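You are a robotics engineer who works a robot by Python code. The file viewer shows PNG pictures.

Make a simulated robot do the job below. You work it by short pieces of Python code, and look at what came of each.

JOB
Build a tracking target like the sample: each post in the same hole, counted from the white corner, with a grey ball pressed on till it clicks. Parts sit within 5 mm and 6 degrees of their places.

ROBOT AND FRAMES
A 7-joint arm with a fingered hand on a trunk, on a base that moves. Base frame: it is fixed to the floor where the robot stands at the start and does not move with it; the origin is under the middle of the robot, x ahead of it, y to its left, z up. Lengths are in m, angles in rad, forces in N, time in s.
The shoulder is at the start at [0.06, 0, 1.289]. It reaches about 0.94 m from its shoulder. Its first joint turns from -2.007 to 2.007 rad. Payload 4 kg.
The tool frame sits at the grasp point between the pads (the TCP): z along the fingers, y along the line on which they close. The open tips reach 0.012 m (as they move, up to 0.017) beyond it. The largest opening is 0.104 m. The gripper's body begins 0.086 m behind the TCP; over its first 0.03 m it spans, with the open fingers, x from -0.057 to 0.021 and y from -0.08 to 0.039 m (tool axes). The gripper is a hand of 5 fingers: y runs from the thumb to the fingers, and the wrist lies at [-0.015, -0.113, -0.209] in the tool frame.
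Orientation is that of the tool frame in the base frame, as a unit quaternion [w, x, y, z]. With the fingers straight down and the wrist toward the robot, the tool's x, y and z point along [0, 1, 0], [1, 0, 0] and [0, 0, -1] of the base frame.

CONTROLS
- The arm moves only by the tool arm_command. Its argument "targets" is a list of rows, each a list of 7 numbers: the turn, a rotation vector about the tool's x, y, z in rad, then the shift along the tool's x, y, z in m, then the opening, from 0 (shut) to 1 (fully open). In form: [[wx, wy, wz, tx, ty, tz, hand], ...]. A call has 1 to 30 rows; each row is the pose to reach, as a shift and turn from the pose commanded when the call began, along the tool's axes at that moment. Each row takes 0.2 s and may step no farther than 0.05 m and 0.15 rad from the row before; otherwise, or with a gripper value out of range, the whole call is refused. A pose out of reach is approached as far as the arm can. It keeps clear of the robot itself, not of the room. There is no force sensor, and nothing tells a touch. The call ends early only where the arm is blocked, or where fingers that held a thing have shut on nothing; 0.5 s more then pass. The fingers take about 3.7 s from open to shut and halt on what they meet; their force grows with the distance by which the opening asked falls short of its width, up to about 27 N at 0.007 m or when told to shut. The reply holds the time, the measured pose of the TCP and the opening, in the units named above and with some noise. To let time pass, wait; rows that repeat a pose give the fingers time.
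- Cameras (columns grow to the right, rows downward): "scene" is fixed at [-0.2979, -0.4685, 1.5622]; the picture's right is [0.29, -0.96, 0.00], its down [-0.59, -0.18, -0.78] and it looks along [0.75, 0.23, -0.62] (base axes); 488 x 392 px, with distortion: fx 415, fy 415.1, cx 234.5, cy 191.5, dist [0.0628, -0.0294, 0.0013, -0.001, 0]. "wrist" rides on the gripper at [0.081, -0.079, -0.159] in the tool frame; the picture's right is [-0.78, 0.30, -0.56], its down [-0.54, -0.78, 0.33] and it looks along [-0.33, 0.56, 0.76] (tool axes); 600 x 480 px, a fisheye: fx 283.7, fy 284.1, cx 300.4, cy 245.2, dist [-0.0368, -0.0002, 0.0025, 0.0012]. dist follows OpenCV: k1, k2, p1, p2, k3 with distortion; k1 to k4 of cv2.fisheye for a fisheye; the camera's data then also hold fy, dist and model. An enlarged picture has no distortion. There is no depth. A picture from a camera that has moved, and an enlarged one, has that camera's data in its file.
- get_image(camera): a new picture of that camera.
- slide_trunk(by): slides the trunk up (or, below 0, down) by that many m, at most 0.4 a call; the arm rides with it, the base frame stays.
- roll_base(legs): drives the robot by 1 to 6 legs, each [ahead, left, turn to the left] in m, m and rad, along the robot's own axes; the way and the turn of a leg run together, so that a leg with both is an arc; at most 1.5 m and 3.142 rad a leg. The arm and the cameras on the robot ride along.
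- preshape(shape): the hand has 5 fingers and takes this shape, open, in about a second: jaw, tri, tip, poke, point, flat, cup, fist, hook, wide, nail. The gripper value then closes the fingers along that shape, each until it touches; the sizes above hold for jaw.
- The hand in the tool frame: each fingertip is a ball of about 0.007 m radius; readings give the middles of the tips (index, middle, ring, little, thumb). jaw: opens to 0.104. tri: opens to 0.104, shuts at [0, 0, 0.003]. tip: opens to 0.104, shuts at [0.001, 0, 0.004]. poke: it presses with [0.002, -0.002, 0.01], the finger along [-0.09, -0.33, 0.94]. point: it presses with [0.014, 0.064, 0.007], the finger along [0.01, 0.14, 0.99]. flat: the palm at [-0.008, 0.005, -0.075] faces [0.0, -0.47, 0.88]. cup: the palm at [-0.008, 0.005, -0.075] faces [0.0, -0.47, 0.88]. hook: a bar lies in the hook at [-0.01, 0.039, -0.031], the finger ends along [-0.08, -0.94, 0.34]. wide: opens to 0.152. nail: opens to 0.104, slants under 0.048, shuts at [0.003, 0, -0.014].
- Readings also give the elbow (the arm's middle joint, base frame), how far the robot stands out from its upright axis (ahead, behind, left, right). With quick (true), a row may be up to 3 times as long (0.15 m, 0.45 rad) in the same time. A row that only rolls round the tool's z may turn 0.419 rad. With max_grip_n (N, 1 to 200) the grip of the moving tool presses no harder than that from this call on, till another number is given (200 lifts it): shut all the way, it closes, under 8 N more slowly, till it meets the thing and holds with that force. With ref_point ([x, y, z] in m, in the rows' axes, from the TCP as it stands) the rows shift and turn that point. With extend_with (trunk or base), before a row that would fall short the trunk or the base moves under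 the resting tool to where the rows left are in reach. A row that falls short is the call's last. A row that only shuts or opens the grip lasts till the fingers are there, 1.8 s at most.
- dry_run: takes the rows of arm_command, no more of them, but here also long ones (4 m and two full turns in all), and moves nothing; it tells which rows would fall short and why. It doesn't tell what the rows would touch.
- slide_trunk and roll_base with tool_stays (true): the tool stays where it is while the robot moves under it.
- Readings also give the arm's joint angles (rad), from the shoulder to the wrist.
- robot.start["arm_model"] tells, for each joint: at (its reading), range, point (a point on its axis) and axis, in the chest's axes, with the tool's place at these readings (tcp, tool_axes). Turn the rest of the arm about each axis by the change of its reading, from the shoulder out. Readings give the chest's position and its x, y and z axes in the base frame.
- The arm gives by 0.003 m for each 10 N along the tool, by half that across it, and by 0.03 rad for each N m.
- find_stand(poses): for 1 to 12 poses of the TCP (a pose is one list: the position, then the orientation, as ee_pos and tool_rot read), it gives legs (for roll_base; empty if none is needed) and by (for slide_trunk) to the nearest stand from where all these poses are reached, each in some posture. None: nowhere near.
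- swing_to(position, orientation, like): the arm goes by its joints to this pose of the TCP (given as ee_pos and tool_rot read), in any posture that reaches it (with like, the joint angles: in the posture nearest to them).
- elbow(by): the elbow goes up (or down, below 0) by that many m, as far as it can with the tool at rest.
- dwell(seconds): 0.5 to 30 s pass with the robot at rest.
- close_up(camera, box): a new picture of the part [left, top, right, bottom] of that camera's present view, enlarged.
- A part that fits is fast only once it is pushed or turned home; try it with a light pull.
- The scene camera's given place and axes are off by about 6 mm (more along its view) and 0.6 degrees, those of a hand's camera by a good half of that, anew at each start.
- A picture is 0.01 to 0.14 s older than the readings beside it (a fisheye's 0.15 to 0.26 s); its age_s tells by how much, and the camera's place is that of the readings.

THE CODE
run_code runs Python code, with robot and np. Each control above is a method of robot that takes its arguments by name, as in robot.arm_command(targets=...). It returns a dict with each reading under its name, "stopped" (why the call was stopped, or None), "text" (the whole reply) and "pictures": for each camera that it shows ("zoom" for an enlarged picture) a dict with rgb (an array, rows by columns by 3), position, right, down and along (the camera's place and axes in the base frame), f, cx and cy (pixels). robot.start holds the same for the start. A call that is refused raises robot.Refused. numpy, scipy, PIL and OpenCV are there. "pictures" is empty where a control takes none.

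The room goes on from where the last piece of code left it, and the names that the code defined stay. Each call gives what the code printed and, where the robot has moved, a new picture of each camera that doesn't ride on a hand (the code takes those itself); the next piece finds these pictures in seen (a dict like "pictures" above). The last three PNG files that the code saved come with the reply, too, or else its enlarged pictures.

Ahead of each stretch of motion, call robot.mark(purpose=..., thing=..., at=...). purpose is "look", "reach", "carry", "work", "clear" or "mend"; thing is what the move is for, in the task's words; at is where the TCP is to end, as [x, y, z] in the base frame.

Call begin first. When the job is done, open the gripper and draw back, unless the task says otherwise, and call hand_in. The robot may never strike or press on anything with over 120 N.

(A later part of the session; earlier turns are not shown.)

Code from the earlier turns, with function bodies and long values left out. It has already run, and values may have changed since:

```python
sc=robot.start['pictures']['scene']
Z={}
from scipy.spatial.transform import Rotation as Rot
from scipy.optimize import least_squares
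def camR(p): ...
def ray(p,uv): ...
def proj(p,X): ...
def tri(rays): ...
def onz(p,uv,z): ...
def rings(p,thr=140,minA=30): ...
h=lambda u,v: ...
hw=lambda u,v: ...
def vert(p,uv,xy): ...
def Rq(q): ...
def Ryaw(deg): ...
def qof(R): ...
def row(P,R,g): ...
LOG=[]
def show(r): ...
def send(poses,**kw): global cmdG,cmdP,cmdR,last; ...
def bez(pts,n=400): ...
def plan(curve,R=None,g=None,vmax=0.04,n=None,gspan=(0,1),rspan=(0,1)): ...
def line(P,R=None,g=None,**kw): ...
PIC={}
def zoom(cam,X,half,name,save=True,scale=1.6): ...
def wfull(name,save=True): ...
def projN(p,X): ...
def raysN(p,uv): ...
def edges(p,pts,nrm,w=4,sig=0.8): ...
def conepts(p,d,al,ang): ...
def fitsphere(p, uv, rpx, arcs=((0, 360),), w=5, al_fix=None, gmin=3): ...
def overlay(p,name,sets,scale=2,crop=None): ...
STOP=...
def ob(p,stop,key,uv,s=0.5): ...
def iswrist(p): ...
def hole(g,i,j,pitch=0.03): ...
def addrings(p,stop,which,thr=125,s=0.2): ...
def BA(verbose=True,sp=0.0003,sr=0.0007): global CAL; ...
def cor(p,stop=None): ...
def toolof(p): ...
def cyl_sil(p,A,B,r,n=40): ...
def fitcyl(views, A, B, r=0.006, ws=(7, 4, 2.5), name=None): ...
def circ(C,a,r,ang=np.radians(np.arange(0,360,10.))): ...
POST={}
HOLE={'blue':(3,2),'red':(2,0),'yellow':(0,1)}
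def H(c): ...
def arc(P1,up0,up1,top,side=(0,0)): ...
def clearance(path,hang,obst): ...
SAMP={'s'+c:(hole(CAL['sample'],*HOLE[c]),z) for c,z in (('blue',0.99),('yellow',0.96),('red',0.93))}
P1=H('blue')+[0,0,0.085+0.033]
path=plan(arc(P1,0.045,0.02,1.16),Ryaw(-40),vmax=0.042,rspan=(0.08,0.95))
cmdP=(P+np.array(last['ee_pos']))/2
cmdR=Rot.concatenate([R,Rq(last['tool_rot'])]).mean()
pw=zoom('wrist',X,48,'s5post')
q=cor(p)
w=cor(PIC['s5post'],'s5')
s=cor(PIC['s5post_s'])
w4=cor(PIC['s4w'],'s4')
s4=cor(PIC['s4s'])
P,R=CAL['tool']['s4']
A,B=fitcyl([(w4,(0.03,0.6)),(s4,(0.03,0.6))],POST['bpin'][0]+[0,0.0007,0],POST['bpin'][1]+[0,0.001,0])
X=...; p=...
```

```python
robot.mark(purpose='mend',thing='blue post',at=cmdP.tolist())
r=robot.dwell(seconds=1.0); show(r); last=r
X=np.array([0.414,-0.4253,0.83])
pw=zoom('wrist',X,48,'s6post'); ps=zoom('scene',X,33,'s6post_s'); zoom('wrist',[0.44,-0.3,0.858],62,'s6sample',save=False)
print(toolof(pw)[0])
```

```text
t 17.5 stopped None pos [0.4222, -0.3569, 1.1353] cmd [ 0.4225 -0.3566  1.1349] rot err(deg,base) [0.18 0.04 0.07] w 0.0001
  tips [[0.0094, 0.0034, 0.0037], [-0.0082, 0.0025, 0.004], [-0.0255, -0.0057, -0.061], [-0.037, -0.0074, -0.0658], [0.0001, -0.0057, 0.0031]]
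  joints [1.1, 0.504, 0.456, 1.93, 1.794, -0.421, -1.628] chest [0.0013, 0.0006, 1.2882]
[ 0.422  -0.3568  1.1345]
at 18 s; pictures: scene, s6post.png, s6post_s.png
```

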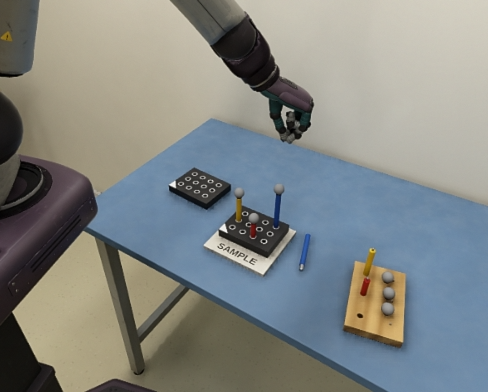

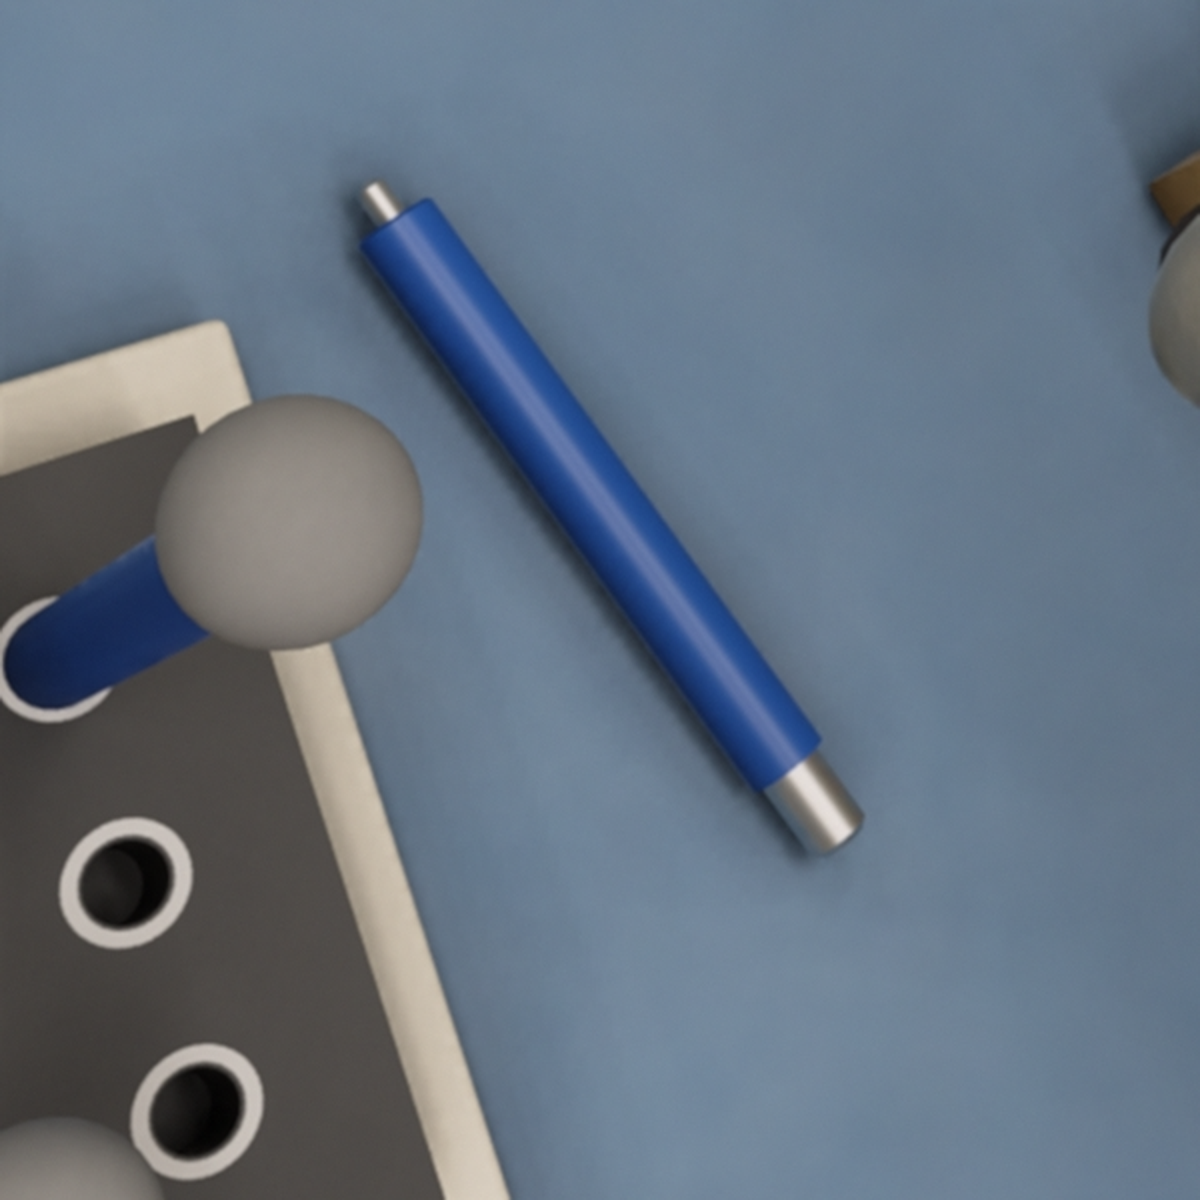

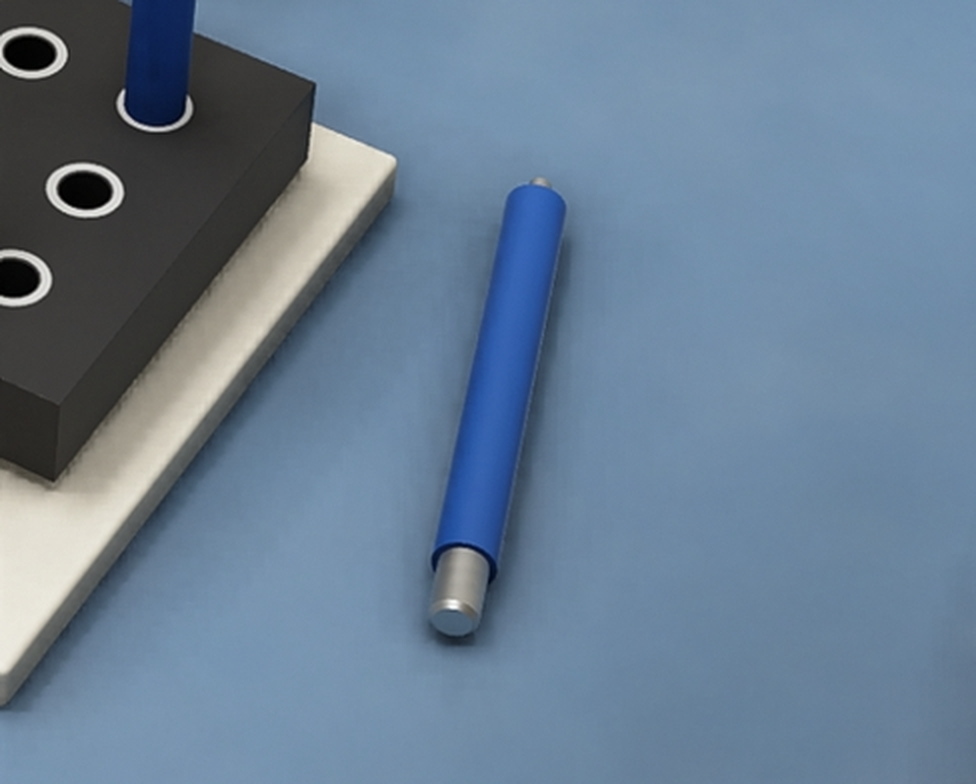

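```python
STOP['s6']=dict(r=last,cam=PIC['s6post']); print(addrings(PIC['s6sample'],'s6','sample'))
BA(False,sp=0.0006,sr=0.0015)
w=cor(PIC['s6post'],'s6'); s=cor(PIC['s6post_s'])
print('foot end',tri([ray(w,h(842,839)),ray(s,h(453,620))]))
LY={n:onz(w,h(*uv),0.8304) for n,uv in dict(pin=(370,185),top=(396,219),shoulder=(791,766),foot=(842,839)).items()}; print(LY)
AM=robot.start['arm_model']
def fk(q,chest=np.array([0.0012,0.0005,1.2886])):
    R=Rot.identity(); t=np.zeros(3); pts=[]
    for a0,p,ax,qi in zip(AM['at'],AM['point'],AM['axis'],q):
        p=np.array(p); pts.append(R.apply(p)+t+chest); Ri=Rot.from_rotvec(np.array(ax)/np.linalg.norm(ax)*(qi-a0))
        t=t+R.apply(p-Ri.apply(p)); R=R*Ri
    return R.apply(AM['tcp'])+t+chest,R*Rot.from_matrix(np.array(AM['tool_axes']).T),np.array(pts)
print(fk(last['joint angles'])[0],last['ee_pos'])
RG=np.array(AM['range'])
def ik(P,R,q0,wq=0.003):
    def f(q):
        p,r,_=fk(q); return np.r_[p-P,0.3*(r*R.inv()).as_rotvec(),wq*(q-q0)]
    s=least_squares(f,np.clip(q0,RG[:,0]+1e-3,RG[:,1]-1e-3),bounds=(RG[:,0],RG[:,1])); return s.x,np.abs(s.fun[:6]).max()
def Rside(yaz,up=1):
    a=np.radians(yaz); x=np.array([0,0,up*1.]); y=np.array([np.cos(a),np.sin(a),0]); return Rot.from_matrix(np.array([x,y,np.cross(x,y)]).T)
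def dry(poses): print(robot.dry_run(targets=[[float(x) for x in row(*p)] for p in poses])['text'][:900])
def iktrace(poses,q=None):
    q=np.array(last['joint angles'] if q is None else q); P0,R0=fk(q)[:2]
    for P,R,*_ in poses:
        for t in np.linspace(0,1,6)[1:]: q,e=ik(P0+t*(np.array(P)-P0),R0*Rot.from_rotvec(t*(R0.inv()*R).as_rotvec()),q)
        P0,R0=np.array(P),R; pts=fk(q)[2]; print('   ',np.round(P,3),q.round(2),round(e,4),'elbow',pts[3].round(2),'wrist',pts[5].round(2))
    return q
for sgn,ys in (('pos',(-10,40,92)),('neg',(-130,-200,-268))):
    poses=[([0.45,-0.42,1.1],Ryaw(y),0.2) for y in ys]+[([0.455,-0.425,0.836],Ryaw(92),0.2)]
    print(sgn); dry(poses); iktrace(poses)
    poses+=[([0.62,-0.45,0.9],Ryaw(92),0),([0.62,-0.2,1.0],Ryaw(40),0),([0.584,-0.15,0.98],Rside(23,-1),0),([0.584,-0.15,0.935],Rside(23,-1),0)]
    dry(poses); iktrace(poses)
print('B'); poses=[([0.62,-0.45,0.836],Ryaw(-80),0),([0.62,-0.2,1.0],Ryaw(-80),0),([0.584,-0.15,0.98],Rside(-90),0),([0.584,-0.15,0.93],Rside(-90),0)]
dry(poses); iktrace(poses)
```

```text
9
foot end (array([ 0.3579, -0.4284,  0.8277]), [np.float64(9.460822889619217e-06), np.float64(9.460822889558937e-06)])
{'pin': array([ 0.4836, -0.4239,  0.8304]), 'top': array([ 0.477 , -0.4243,  0.8304]), 'shoulder': array([ 0.3725, -0.4272,  0.8304]), 'foot': array([ 0.3585, -0.4274,  0.8304])}
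[ 0.4203 -0.3571  1.1368] [0.4222, -0.3569, 1.1353]
pos
would fall short: row 1, 2, 3, 4 (row 1: joint 7 at its end (1 is at the shoulder); short by 0.008 m and 0.105 rad; the last pose is in reach with the trunk moved by -0.1 m; with extend_with the robot looks for a place from which the rows are in reach)
fingertips at the last pose, as now bent (base frame): [[0.445, -0.422, 0.832], [0.462, -0.423, 0.832], [0.479, -0.431, 0.897], [0.491, -0.432, 0.902], [0.454, -0.431, 0.833]]
    [ 0.45 -0.42  1.1 ] [ 1.76  1.45  1.51  1.64  1.57 -0.85 -3.  ] 0.0191 elbow [-0.01 -0.34  1.33] wrist [ 0.34 -0.39  1.31]
    [ 0.45 -0.42  1.1 ] [ 1.11  0.98  0.18  1.12  0.53  1.19 -1.93] 0.0 elbow [ 0.19 -0.26  1.48] wrist [ 0.37 -0.5   1.31]
    [ 0.45 -0.42  1.1 ] [ 0.97  1.26  0.2   0.57  0.21  1.83 -2.46] 0.0 elbow [ 0.25 -0.28  1.4 ] wrist [ 0.47 -0.53  1.31]
    [ 0.455 -0.425  0.836] [ 0.92  1.9   0.18  0.03  0.18  1.71 -2.56] 0.0096 elbow [ 0.26 -0.26  1.18] wrist [ 0.46 -0.52  1.05]
would fall short: row 1, 2, 3, 4, 5, 6, 7 (row 1: joint 7 at its end (1 is at the shoulder); short by 0.008 m and 0.105 rad; another posture of the arm reaches the last pose; with extend_with the robot looks for a place from which the rows are in reach)
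fingertips at the last pose, as now bent (base frame): [[0.588, -0.153, 0.926], [0.587, -0.153, 0.943], [0.553, -0.097, 0.96], [0.55, -0.093, 0.972], [0.579, -0.156, 0.935]]
    [ 0.45 -0.42  1.1 ] [ 1.76  1.45  1.51  1.64  1.57 -0.85 -3.  ] 0.0191 elbow [-0.01 -0.34  1.33] wrist [ 0.34 -0.39  1.31]
    [ 0.45 -0.42  1.1 ] [ 1.11  0.98  0.18  1.12  0.53  1.19 -1.93] 0.0 elbow [ 0.19 -0.26  1.48] wrist [ 0.37 -0.5   1.31]
    [ 0.45 -0.42  1.1 ] [ 0.97  1.26  0.2   0.57  0.21  1.83 -2.46] 0.0 elbow [ 0.25 -0.28  1.4 ] wrist [ 0.47 -0.53  1.31]
    [ 0.455 -0.425  0.836] [ 0.92  1.9   0.18  0.03  0.18  1.71 -2.56] 0.0096 elbow [ 0.26 -0.26  1.18] wrist [ 0.46 -0.52  1.05]
    [ 0.62 -0.45  0.9 ] [ 0.78  1.77  0.21  0.03  0.22  1.61 -2.4 ] 0.0547 elbow [ 0.3  -0.24  1.22] wrist [ 0.55 -0.48  1.14]
    [ 0.62 -0.2   1.  ] [ 0.72  1.11  0.33  1.26  0.53  0.68 -1.7 ] 0.0 elbow [ 0.29 -0.21  1.44] wrist [ 0.54 -0.28  1.21]
    [ 0.584 -0.15   0.98 ] [ 0.42  1.5   0.41  1.75  0.13 -1.72 -1.96] 0.0 elbow [ 0.38 -0.14  1.31] wrist [ 0.4 -0.   1. ]
    [ 0.584 -0.15   0.935] [ 0.4   1.62  0.38  1.63  0.1  -1.72 -1.94] 0.0 elbow [ 0.38 -0.14  1.27] wrist [ 0.4  -0.    0.95]
neg
would fall short: row 3, 4 (row 3: joint 7 at its end (1 is at the shoulder); short by 0.0 m and 1.885 rad; the last pose is in reach with the trunk moved by -0.1 m; with extend_with the robot looks for a place from which the rows are in reach)
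fingertips at the last pose, as now bent (base frame): [[0.445, -0.422, 0.832], [0.462, -0.423, 0.832], [0.479, -0.431, 0.897], [0.491, -0.432, 0.902], [0.454, -0.431, 0.833]]
    [ 0.45 -0.42  1.1 ] [ 0.81  0.91  0.32  1.31  2.17 -1.25 -1.  ] 0.0 elbow [ 0.25 -0.2   1.5 ] wrist [ 0.51 -0.32  1.31]
    [ 0.45 -0.42  1.1 ] [ 0.81  1.26  0.3   0.58  2.66 -1.94 -0.3 ] 0.0 elbow [ 0.29 -0.24  1.4 ] wrist [ 0.56 -0.44  1.31]
    [ 0.45 -0.42  1.1 ] [ 1.11  1.33  0.76  0.57  2.86 -1.84  0.84] 0.0 elbow [ 0.21 -0.31  1.37] wrist [ 0.47 -0.53  1.31]
    [ 0.455 -0.425  0.836] [ 0.93  1.9   0.7   0.03  2.8  -1.71  0.59] 0.0096 elbow [ 0.26 -0.27  1.18] wrist [ 0.46 -0.52  1.05]
would fall short: row 3, 4, 5, 6, 7 (row 3: joint 7 at its end (1 is at the shoulder); short by 0.0 m and 1.885 rad; another posture of the arm reaches the last pose; with extend_with the robot looks for a place from which the rows are in reach)
fingertips at the last pose, as now bent (base frame): [[0.588, -0.153, 0.926], [0.587, -0.153, 0.943], [0.553, -0.097, 0.96], [0.55, -0.093, 0.972], [0.579, -0.156, 0.935]]
    [ 0.45 -0.42  1.1 ] [ 0.81  0.91  0.32  1.31  2.17 -1.25 -1.  ] 0.0 elbow [ 0.25 -0.2   1.5 ] wrist [ 0.51 -0.32  1.31]
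    [ 0.45 -0.42  1.1 ] [ 0.81  1.26  0.3   0.58  2.66 -1.94 -0.3 ] 0.0 elbow [ 0.29 -0.24  1.4 ] wrist [ 0.56 -0.44  1.31]
    [ 0.45 -0.42  1.1 ] [ 1.11  1.33  0.76  0.57  2.86 -1.84  0.84] 0.0 elbow [ 0.21 -0.31  1.37] wrist [ 0.47 -0.53  1.31]
    [ 0.455 -0.425  0.836] [ 0.93  1.9   0.7   0.03  2.8  -1.71  0.59] 0.0096 elbow [ 0.26 -0.27  1.18] wrist [ 0.46 -0.52  1.05]
    [ 0.62 -0.45  0.9 ] [ 0.78  1.77  0.73  0.03  2.85 -1.61  0.75] 0.0547 elbow [ 0.3  -0.24  1.22] wrist [ 0.55 -0.48  1.14]
    [ 0.62 -0.2   1.  ] [ 0.99  1.28  0.85  1.26  2.86 -0.64  1.93] 0.0 elbow [ 0.24 -0.28  1.39] wrist [ 0.54 -0.28  1.21]
    [ 0.584 -0.15   0.98 ] [-0.72  1.42 -1.12  1.9   2.86  0.59  3.  ] 0.1517 elbow [0.32 0.23 1.34] wrist [ 0.45 -0.05  1.18]
    [ 0.584 -0.15   0.935] [-0.66  1.47 -1.05  1.81  2.86  0.57  3.  ] 0.1665 elbow [0.33 0.21 1.33] wrist [ 0.46 -0.06  1.15]
B
every row is in reach
fingertips at the last pose, as now bent (base frame): [[0.587, -0.155, 0.939], [0.587, -0.154, 0.922], [0.522, -0.145, 0.905], [0.517, -0.144, 0.893], [0.586, -0.146, 0.93]]
    [ 0.62  -0.45   0.836] [ 0.7   1.69  0.44  0.57  1.76 -0.74 -1.59] 0.0001 elbow [ 0.32 -0.23  1.25] wrist [ 0.59 -0.34  1.05]
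    [ 0.62 -0.2   1.  ] [ 0.47  1.09  0.47  1.38  1.75 -1.   -1.04] 0.0 elbow [ 0.34 -0.14  1.45] wrist [ 0.59 -0.09  1.21]
    [ 0.584 -0.15   0.98 ] [ 0.66  1.64  0.5   1.73 -0.05 -1.79  1.06] 0.0 elbow [ 0.34 -0.21  1.26] wrist [ 0.37 -0.04  0.97]
    [ 0.584 -0.15   0.93 ] [ 0.63  1.77  0.46  1.59 -0.07 -1.77  1.1 ] 0.0 elbow [ 0.34 -0.2   1.22] wrist [ 0.37 -0.04  0.92]
at 18 s; pictures: scene
```

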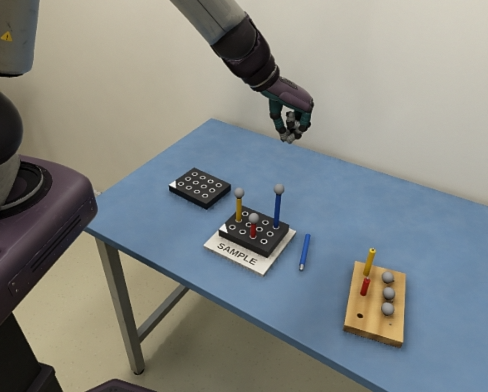

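```python
def fitrod(views,A,B,r=0.0063,ws=(7,4,2.5),name=None,fixr=False):
    A0=np.array(A,float);B0=np.array(B,float); u=(B0-A0)/np.linalg.norm(B0-A0)
    e1=np.cross(u,[0,1,0] if abs(u[1])<0.8 else [1,0,0]); e1/=np.linalg.norm(e1); e2=np.cross(u,e1); x=np.r_[0,0,0,0,r]
    ends=lambda x:(A0+x[0]*e1+x[1]*e2,B0+x[2]*e1+x[3]*e2)
    for w in ws:
        A,B=ends(x); data=[];EE=[]
        for p,(t0,t1) in views:
            L,Rr=cyl_sil(p,A+t0*(B-A),A+t1*(B-A),x[4]); n=L-Rr; n/=np.linalg.norm(n,axis=1)[:,None]; es=[]
            wpx=max(2.5,w*np.linalg.norm(L-Rr,axis=1).mean()/30)
            for S in (L,Rr):
                E,g=edges(p,S,n,wpx); Hh,W=p['rgb'].shape[:2]; ok=(g>3)&(E[:,0]>2)&(E[:,0]<W-3)&(E[:,1]>2)&(E[:,1]<Hh-3)
                if ok.any(): data.append((p['position'],raysN(p,E[ok]))); es.append(E[ok])
            EE.append(np.vstack(es))
        def f(x):
            a,b=ends(x);u=(b-a)/np.linalg.norm(b-a);o=[[(x[4]-r)*(1e5 if fixr else 0)]]
            for O,D in data:
                m=np.cross(D,u); m/=np.linalg.norm(m,axis=1)[:,None]; o.append((np.abs(m@(a-O))-(r if fixr else x[4]))*1000)
            return np.concatenate(o)
        s=least_squares(f,x,loss='cauchy',f_scale=0.15,x_scale=0.001); x=s.x
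    A,B=ends(x)
    if name:
        for i,(p,_) in enumerate(views): overlay(p,f'{name}{i}',[EE[i],np.vstack(cyl_sil(p,A,B,x[4],25)+[projN(p,circ2(A,B-A,x[4])),projN(p,circ2(B,B-A,x[4]))])])
    u=(B-A)/np.linalg.norm(B-A)
    print('A',A,'B',B,'r',round(x[4],5),'u',u,'res',np.median(np.abs(s.fun)).round(3))
    return A,B
def circ2(C,a,r,ang=np.radians(np.arange(0,360,10.))):
    a=np.array(a,float)/np.linalg.norm(a); e1=np.cross([0,1,0] if abs(a[1])<0.8 else [1,0,0],a); e1/=np.linalg.norm(e1); e2=np.cross(a,e1)
    return C+r*(np.cos(ang)[:,None]*e1+np.sin(ang)[:,None]*e2)
LA,LB=fitrod([(w,(0.03,0.97)),(s,(0.03,0.97))],LY['shoulder'],LY['top'],name='ly')
q=cor(PIC['s5s']); c=onz(q,h(644,558),0.8461); print(c,vert(q,h(644,629),c))
print(tri([ray(cor(PIC['s5s']),h(644,629)),ray(cor(PIC['s5w'],'s5'),h(443,173))]))
print(tri([ray(cor(PIC['s1plate'],'s1'),h(911,930)),ray(cor(Z['plate']),(283,337)),ray(cor(Z['wplate'],'s0'),hw(617,828)),ray(cor(PIC['s5w'],'s5'),h(460,378))]))
print('tray',vert(cor(PIC['s3w'],'s3'),h(302,1092),CAL['pt']['c3']),vert(cor(Z['trayB']),h(39,726),CAL['pt']['c3']))
```

```text
A [ 0.3725 -0.4277  0.8282] B [ 0.4771 -0.4249  0.8279] r 0.00627 u [ 0.9996  0.0277 -0.0033] res 0.039
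[ 0.5986 -0.1815  0.8461] [ 0.5986 -0.1815  0.8242]
(array([ 0.602 , -0.1782,  0.8212]), [np.float64(0.0020369557669635214), np.float64(0.002036955766963326)])
(array([ 0.4967, -0.1435,  0.8247]), [np.float64(0.001094858293122531), np.float64(0.002003715669202694), np.float64(0.0006637637465565304), np.float64(0.003109350279112067)])
tray [ 0.2318 -0.5354  0.8228] [ 0.2317 -0.5357  0.8233]
at 18 s; pictures: ly0.png, ly1.png
```

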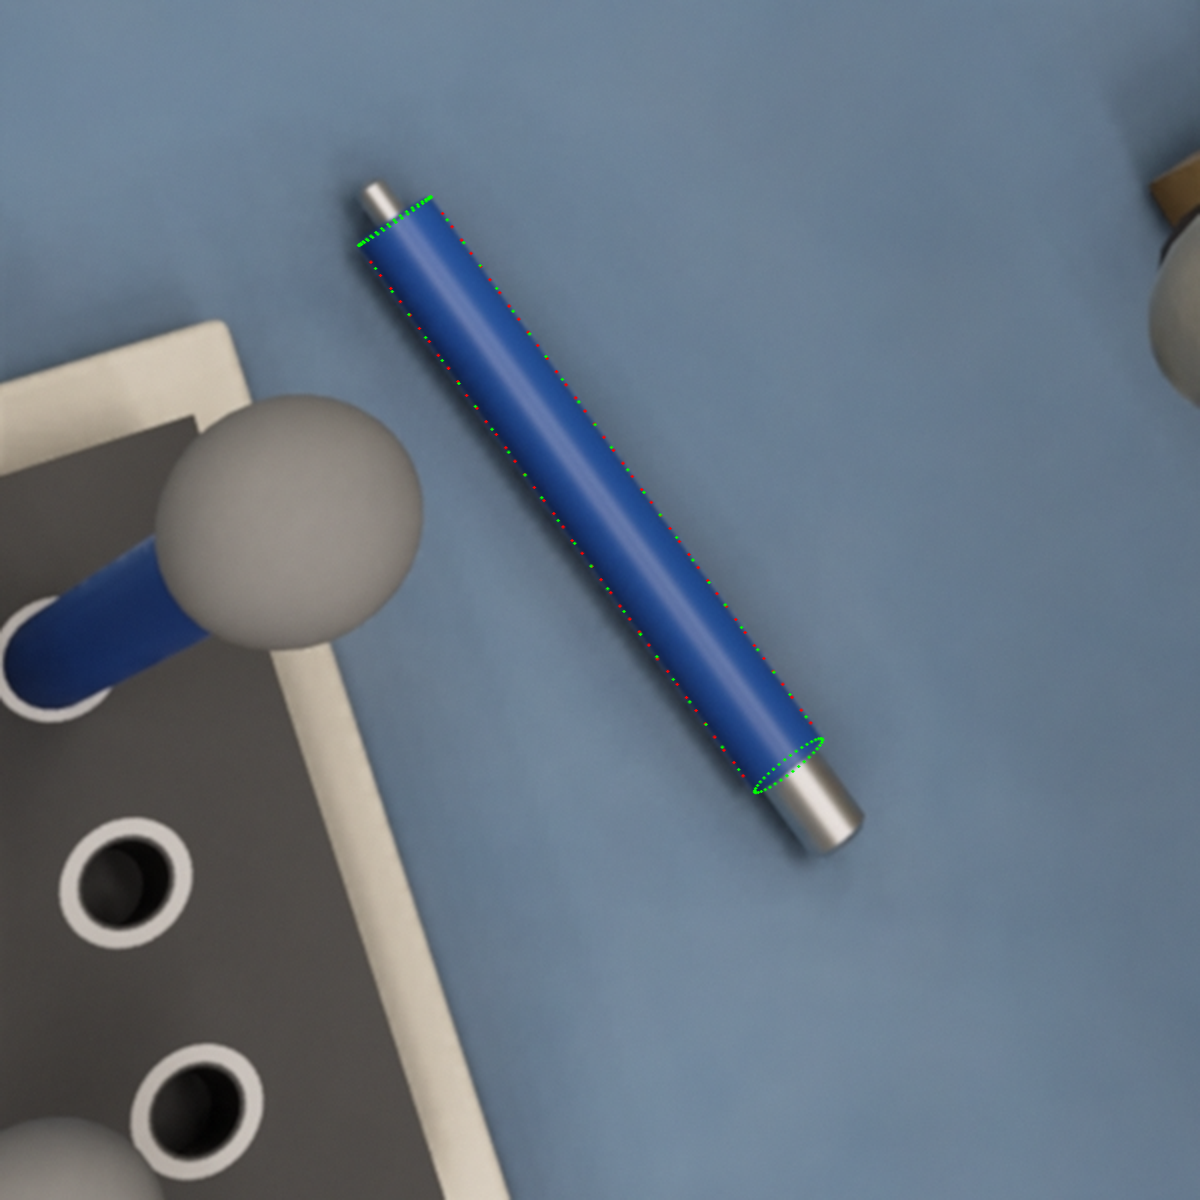

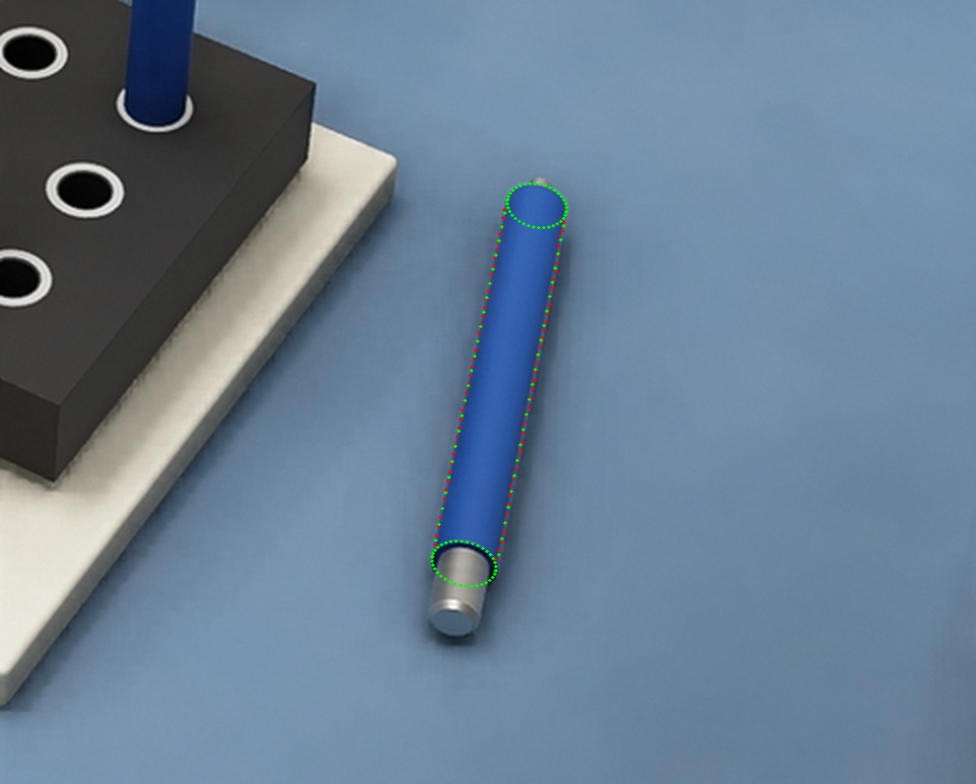

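```python
def seg(a,b,r,n=8): return [np.r_[p,r] for p in np.linspace(a,b,n)]
ax=np.array([0,0.603,0.797]); WC=np.array([-0.015,-0.113,-0.209]); RC=WC+0.08*ax
HM=seg(WC,WC+0.04*ax,0.05)+[np.r_[p,0.012] for p in circ2(RC,ax,0.036)]+[np.r_[p,0.012] for p in circ2(RC-0.02*ax,ax,0.036)]
for x in (-0.04,-0.018,0.005): HM+=seg([x,RC[1],RC[2]],[x,0.022,-0.08],0.02)
HM+=seg([0,-0.045,-0.10],[0,-0.045,-0.05],0.018)+seg([0,-0.045,-0.05],[0,-0.03,-0.015],0.011)+seg([0.008,0.03,-0.075],[0.008,0.048,-0.035],0.011)+seg([0.008,0.048,-0.035],[0.005,0.035,-0.01],0.009)
for x in (-0.012,-0.03,-0.048): HM+=seg([x,0.03,-0.07],[x,0.025,-0.022],0.01)+seg([x,0.025,-0.022],[x,-0.005,-0.04],0.009)
HM+=seg([0.081,-0.079,-0.159],RC,0.025); HM=np.array(HM)
def obstacles(extra=()):
    O={}
    for c,z in (('blue',0.9765),('yellow',0.9465),('red',0.9165)):
        b=hole(CAL['sample'],*HOLE[c]); O['s'+c]=np.array(seg(b,[b[0],b[1],z],0.0065,20)+[[b[0],b[1],z,0.0125]])
    O['splate']=np.array([np.r_[hole(CAL['sample'],i,j),0] for i in np.linspace(-.83,3.83,20) for j in np.linspace(-.83,2.83,15)])
    O['plate']=np.array([np.r_[hole(CAL['plate'],i,j),0] for i in np.linspace(-.83,3.83,20) for j in np.linspace(-.83,2.83,15)])
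    for n,b,z,ball in extra: O[n]=np.array(seg([b[0],b[1],0.843],[b[0],b[1],z],0.0065,20)+([[b[0],b[1],z,0.0125]] if ball else []))
    return O
TRAYOB=[('ty',CAL['pt']['ypin'],0.92,False),('tr',CAL['pt']['rpin'],0.89,False)]
def check(poses,extra=(),held=None,start=True):
    O=obstacles(extra); best={}; M=HM if held is None else np.vstack([HM,held]); ps=([(cmdP,cmdR)] if start else [])+[(np.array(p[0],float),p[1]) for p in poses]
    if len(ps)==1: ps=ps*2
    for i in range(len(ps)-1):
        (P0,R0),(P1,R1)=ps[i],ps[i+1]
        for t in np.linspace(0,1,max(3,int(np.linalg.norm(P1-P0)/0.01))):
            X=P0+t*(P1-P0)+(R0*Rot.from_rotvec(t*(R0.inv()*R1).as_rotvec())).apply(M[:,:3])
            for n,o in O.items():
                d=np.linalg.norm(X[:,None]-o[None,:,:3],axis=2)-M[:,3:4]-o[None,:,3]
                if d.min()<best.get(n,(9,))[0]: best[n]=(round(d.min(),3),i,M[np.unravel_index(d.argmin(),d.shape)[0],:3].round(3).tolist())
            d=X[:len(HM),2]-HM[:,3]-0.8225
            if d.min()<best.get('table',(9,))[0]: best['table']=(round(d.min(),3),i,HM[d.argmin(),:3].round(3).tolist())
    print('  near:',{k:(float(v[0]),)+v[1:] for k,v in best.items() if v[0]<0.05})
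def Rlean(yaw,th): return Ryaw(yaw)*Rot.from_rotvec([0,-np.radians(th),0])   # th>0: the wrist leans toward tool +x
print(Rlean(-90,35).apply([0,0,-1]))
for th in (25,30,35,40):
    print(th); check([([0.465,-0.4252,0.833],Rlean(-88.4,th))],TRAYOB,start=False)
poses=[([0.50,-0.44,1.0],Rlean(-88.4,30),0.25),([0.465,-0.4252,0.86],Rlean(-88.4,35),0.25),([0.465,-0.4252,0.833],Rlean(-88.4,35),0.25),([0.50,-0.45,0.845],Rlean(-95,29),0),([0.55,-0.47,0.90],Rlean(-90,-5),0),([0.58,-0.46,0.95],Rlean(-90,-55),0),([0.6,-0.35,1.02],Rlean(-90,-55),0),([0.584,-0.15,1.0],Rlean(-90,-55),0),([0.584,-0.15,0.94],Rlean(-90,-55),0)]
dry(poses); iktrace(poses); check(poses,TRAYOB)
```

```text
[0.5736 0.     0.8192]
25
  near: {'sblue': (0.002, 0, [-0.049, -0.075, -0.138]), 'splate': (0.004, 0, [0.0, -0.036, -0.03]), 'table': (0.008, 0, [0.005, 0.035, -0.01])}
30
  near: {'sblue': (0.015, 0, [-0.049, -0.075, -0.138]), 'splate': (0.005, 0, [0.0, -0.036, -0.03]), 'table': (0.008, 0, [0.005, 0.035, -0.01])}
35
  near: {'sblue': (0.027, 0, [-0.049, -0.075, -0.138]), 'splate': (0.007, 0, [0.0, -0.036, -0.03]), 'table': (0.007, 0, [0.005, 0.035, -0.01])}
40
  near: {'sblue': (0.032, 0, [0.0, -0.045, -0.05]), 'splate': (0.008, 0, [0.0, -0.036, -0.03]), 'table': (0.006, 0, [0.005, 0.035, -0.01])}
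every row is in reach
fingertips at the last pose, as now bent (base frame): [[0.591, -0.155, 0.945], [0.581, -0.154, 0.931], [0.518, -0.145, 0.954], [0.507, -0.144, 0.947], [0.585, -0.146, 0.938]]
    [ 0.5  -0.44  1.  ] [ 0.68  1.29  0.31  0.91  1.94 -1.28 -1.79] 0.0 elbow [ 0.32 -0.21  1.38] wrist [ 0.59 -0.32  1.19]
    [ 0.465 -0.425  0.86 ] [ 0.65  1.58  0.25  0.79  1.89 -1.23 -1.7 ] 0.0 elbow [ 0.34 -0.21  1.28] wrist [ 0.57 -0.31  1.04]
    [ 0.465 -0.425  0.833] [ 0.64  1.66  0.25  0.71  1.89 -1.22 -1.7 ] 0.0 elbow [ 0.34 -0.21  1.26] wrist [ 0.57 -0.31  1.01]
    [ 0.5   -0.45   0.845] [ 0.63  1.77  0.31  0.38  1.96 -1.3  -1.8 ] 0.0 elbow [ 0.34 -0.2   1.22] wrist [ 0.6  -0.34  1.04]
    [ 0.55 -0.47  0.9 ] [ 0.79  1.37  0.26  1.04  1.76 -0.64 -1.21] 0.0 elbow [ 0.3  -0.25  1.36] wrist [ 0.52 -0.36  1.11]
    [ 0.58 -0.46  0.95] [ 1.34  1.56  0.82  1.39  0.   -0.64  0.2 ] 0.0 elbow [ 0.14 -0.34  1.29] wrist [ 0.4  -0.35  1.06]
    [ 0.6  -0.35  1.02] [ 1.25  1.39  0.89  1.71  0.23 -0.92  0.14] 0.0 elbow [ 0.17 -0.33  1.35] wrist [ 0.42 -0.24  1.13]
    [ 0.584 -0.15   1.   ] [ 0.96  1.53  0.94  1.96  0.29 -1.48  0.22] 0.0 elbow [ 0.26 -0.29  1.3 ] wrist [ 0.4  -0.04  1.11]
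    [ 0.584 -0.15   0.94 ] [ 0.92  1.65  0.85  1.85  0.19 -1.46  0.29] 0.0 elbow [ 0.27 -0.28  1.26] wrist [ 0.4  -0.04  1.05]
  near: {'sblue': (0.004, 6, [-0.043, -0.083, -0.131]), 'splate': (0.007, 3, [0.0, -0.036, -0.03]), 'table': (0.007, 3, [0.005, 0.035, -0.01])}
at 18 s; pictures: scene
```

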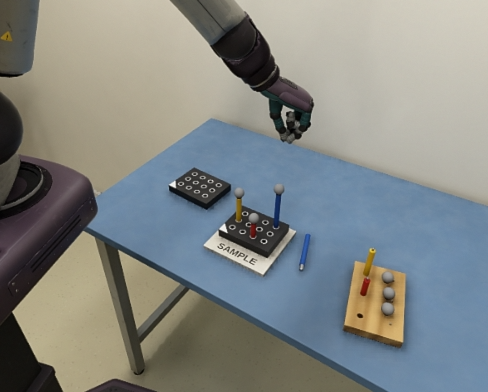

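```python
P1=np.array([0.467,-0.4255,0.852]); R1=Rlean(-88.4,35)
robot.mark(purpose='mend',thing='blue post',at=[0.467,-0.4252,0.833])
r=robot.preshape(shape='tip'); show(r); last=r; cmdG=1.0
path=plan(bez([cmdP,[0.50,-0.44,1.11],[0.49,-0.44,0.95],[0.467,-0.4255,0.89],P1]),R1,0.24,vmax=0.028,rspan=(0,0.6),gspan=(0,0.85))
check(path,TRAYOB); print(len(path))
d=robot.dry_run(targets=[[float(x) for x in row(*p)] for p in path]); print(d['text'][:200])
if d['text'].startswith('every row'):
    r=send(path)
    pw=zoom('wrist',[0.46,-0.41,0.835],75,'s7w'); ps=zoom('scene',[0.46,-0.41,0.85],33,'s7s'); wfull('s7')
```

```text
t 18.4 stopped None pos [0.4222, -0.3569, 1.1354] cmd [ 0.4225 -0.3566  1.1349] rot err(deg,base) [0.18 0.04 0.07] w 0.0957
  tips [[0.0024, 0.0552, 0.0041], [-0.0079, -0.0054, -0.0442], [-0.0253, -0.0068, -0.056], [-0.0363, -0.0091, -0.064], [0.0003, -0.0569, 0.0022]]
  joints [1.1, 0.504, 0.456, 1.93, 1.794, -0.421, -1.628] chest [0.0013, 0.0006, 1.2882]
  near: {'sblue': (0.03, 15, [-0.046, -0.079, -0.134]), 'splate': (0.01, 15, [0.0, -0.03, -0.015]), 'table': (0.026, 15, [0.005, 0.035, -0.01])}
16
every row is in reach
fingertips at the last pose, as now bent (base frame): [[0.467, -0.483, 0.849], [0.484, -0.421, 0.894], [0.478, -0.42, 0.913], [0.472, -0.418, 0.924], [0.463, -0.368, 0.85]]
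t 22.2 stopped None pos [0.4663, -0.4275, 0.8521] cmd [ 0.467  -0.4255  0.852 ] rot err(deg,base) [ 0.01  0.17 -0.04] w 0.0242
  tips [[0.0009, 0.019, 0.0046], [-0.0089, -0.0038, -0.0468], [-0.0252, -0.0074, -0.0557], [-0.0363, -0.0078, -0.0614], [-0.0004, -0.0193, 0.0027]]
  joints [0.656, 1.602, 0.267, 0.777, 1.866, -1.23, -1.695] chest [0.0034, -0.0002, 1.2878]
at 22 s; pictures: scene, s7w.png, s7s.png, s7.png
```

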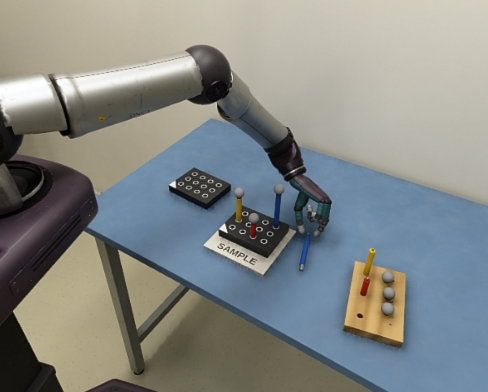

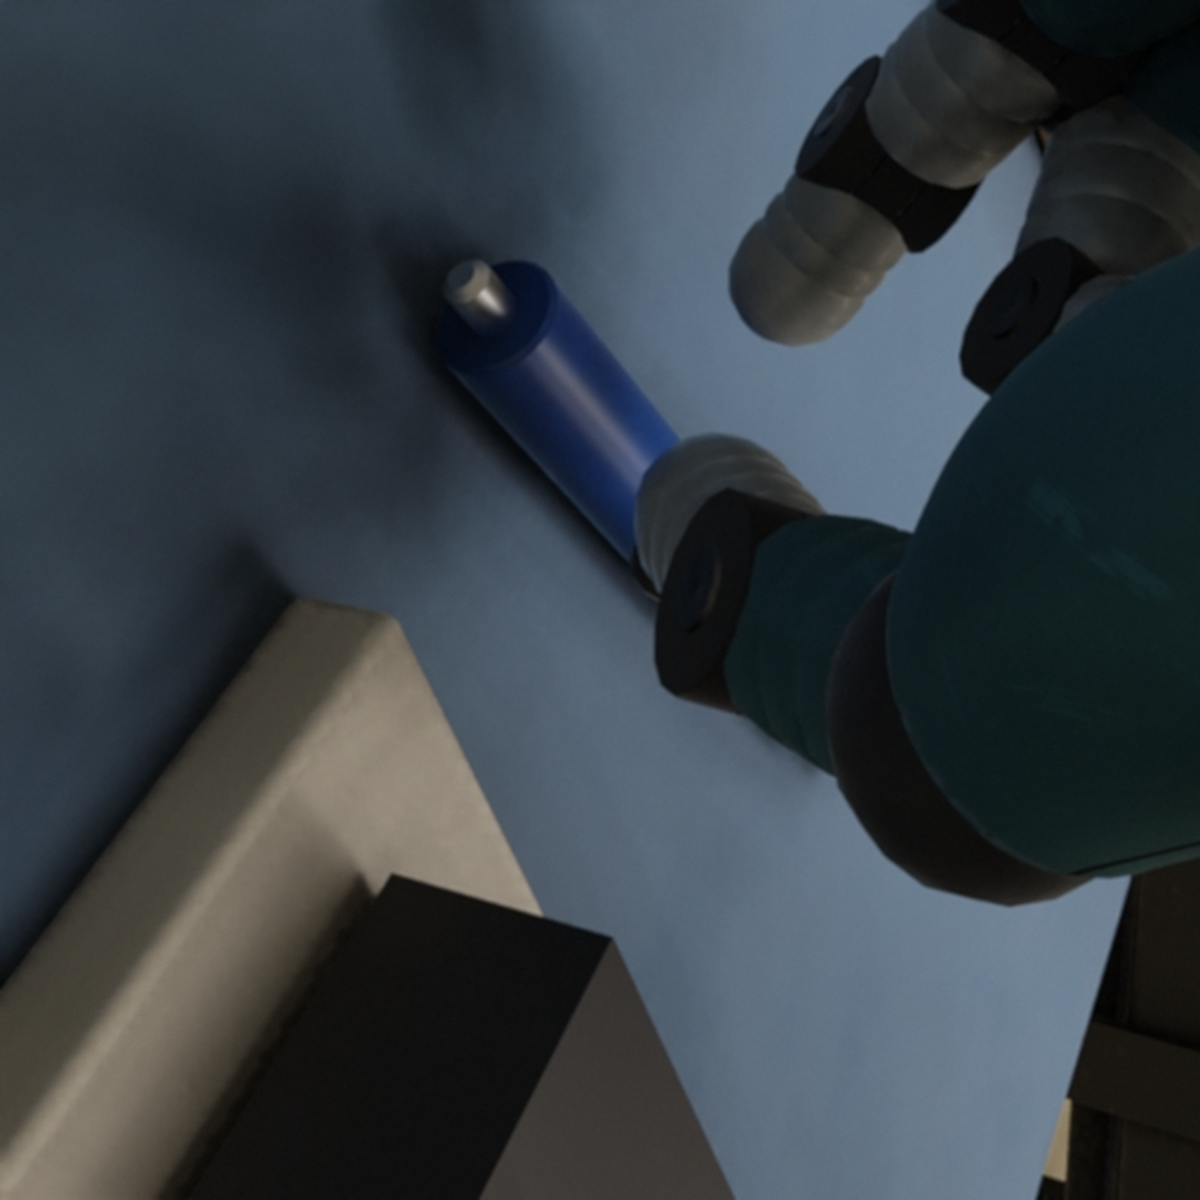

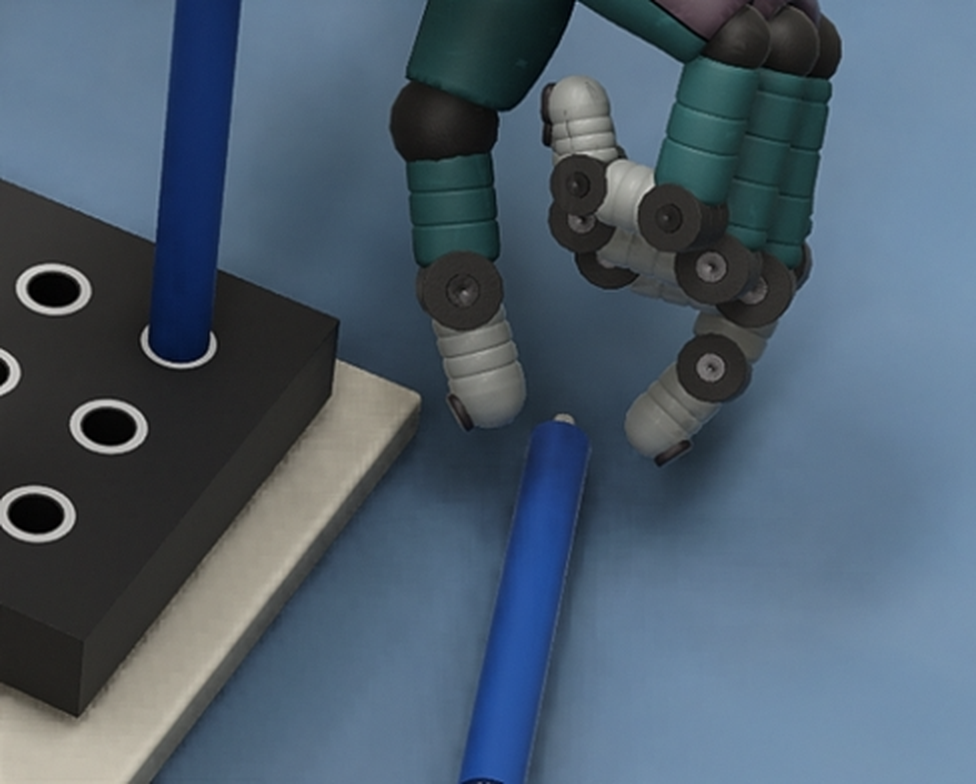

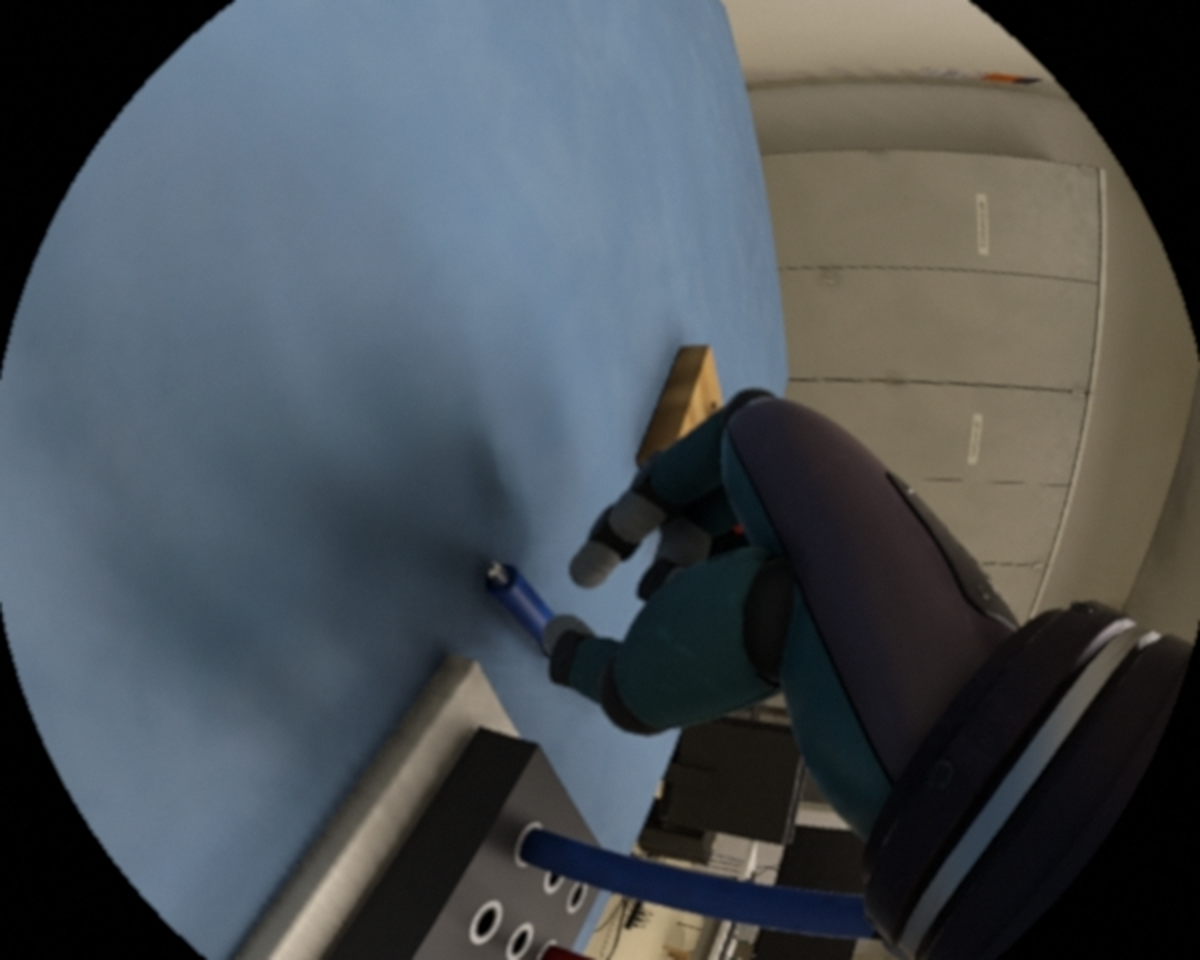

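```python
STOP['s7']=dict(r=last,cam=pw)
p=zoom('wrist',hole(CAL['sample'],2.3,1.5),45,'s7r',save=False); print(addrings(p,'s7','sample',s=1.0))
ob(pw,'s7',('pt','sc'),h(612,938),0.7); ob(ps,None,('pt','sc'),h(340,318),0.5); ob(PIC['s6post'],'s6',('pt','sc'),h(195,415),0.7)
ob(pw,'s7',('pt','lp'),h(461,279),0.7); ob(PIC['s6post'],'s6',('pt','lp'),h(369,185),1.0)
tp={}
for i,p,uv,rr,arcs in [(0,pw,(792,284),31,(40,215)),(4,pw,(714,512),39,(170,285)),(4,ps,(489,391),18,(-20,110)),(0,ps,(658,427),16,(110,260))]:
    f=fitsphere(p,h(*uv),rr,(arcs,),w=3); dist=np.linalg.norm(cmdP-p['position']); print(i,f['uv'],np.sin(f['al'])*dist); tp.setdefault(i,[]).append((p,f['uv']))
    ob(p,'s7',('pt','s7t%d'%i),f['uv'],0.0003*p['f']/dist)
BA(False,sp=0.0006,sr=0.0015)
P,R=CAL['tool']['s7']; print('tool',P,P-cmdP,np.degrees((R*cmdR.inv()).as_rotvec()),CAL['n']['s7'])
for k in ('sc','lp','s7t0','s7t4'): print(k,CAL['pt'][k],R.inv().apply(CAL['pt'][k]-P))
w=cor(PIC['s6post'],'s6'); s=cor(PIC['s6post_s']); w7=cor(pw,'s7')
LA,LB=fitrod([(w,(0.03,0.97)),(s,(0.03,0.97)),(w7,(0.6,0.97))],LA,LB)
c=tri([ray(w7,h(391,618)),ray(w,h(222,322))]); print('card',c,vert(w7,h(299,600),c[0]))
```

```text
0
0 [397.1648 139.044 ] 0.006573193434106739
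4 [356.1448 257.4214] 0.0077152759090560056
4 [242.815  193.8397] 0.008059387422806845
0 [329.6098 211.0041] 0.0069882069158207155
tool [ 0.4665 -0.4272  0.8529] [-0.0005 -0.0017  0.0009] [ 0.0181  0.1943 -0.0098] [-0.0006 -0.0006  0.0013  0.0002  0.0011 -0.0001]
sc [ 0.4678 -0.377   0.8575] [-0.0004 -0.0502 -0.0053]
lp [ 0.484  -0.4252  0.8267] [ 0.0294 -0.0015  0.0113]
s7t0 [ 0.4644 -0.4429  0.8493] [0.     0.0156 0.0043]
s7t4 [ 0.4648 -0.4134  0.8508] [ 0.0001 -0.0138  0.0025]
A [ 0.3725 -0.4281  0.8275] B [ 0.4771 -0.4252  0.827 ] r 0.00635 u [ 0.9996  0.0276 -0.0043] res 0.105
card (array([ 0.4777, -0.3946,  0.8315]), [np.float64(0.00011257802255063306), np.float64(0.00011257802255064669)]) [ 0.4777 -0.3945  0.8213]
at 22 s; pictures: 102_zoom.png
```

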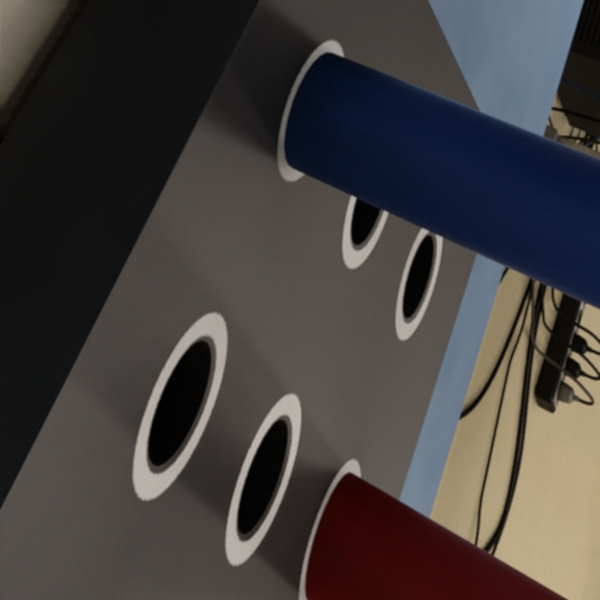

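```python
import time
time.sleep(1.0)
pw=zoom('wrist',[0.46,-0.41,0.835],75,'s7w2'); ps=zoom('scene',[0.46,-0.41,0.85],33,'s7s2')
print(pw['age_s'],ps['age_s'],pw['f'],PIC['s7w']['f'],pw['position'],PIC['s7w']['position'])
P,R=CAL['tool']['s7']
for n,p in (('s7w2',pw),('s7s2',ps)):
    q=cor(p,'s7'); overlay(q,n,[projN(q,P+R.apply(np.array(last['fingertips']))),np.vstack(cyl_sil(q,LA,LB,0.0063))])
```

```text
0.235 0.083 958.8 958.8 [ 0.6216 -0.3442  0.9338] [ 0.6216 -0.3442  0.9338]
at 22 s; pictures: s7w2.png, s7s2.png
```

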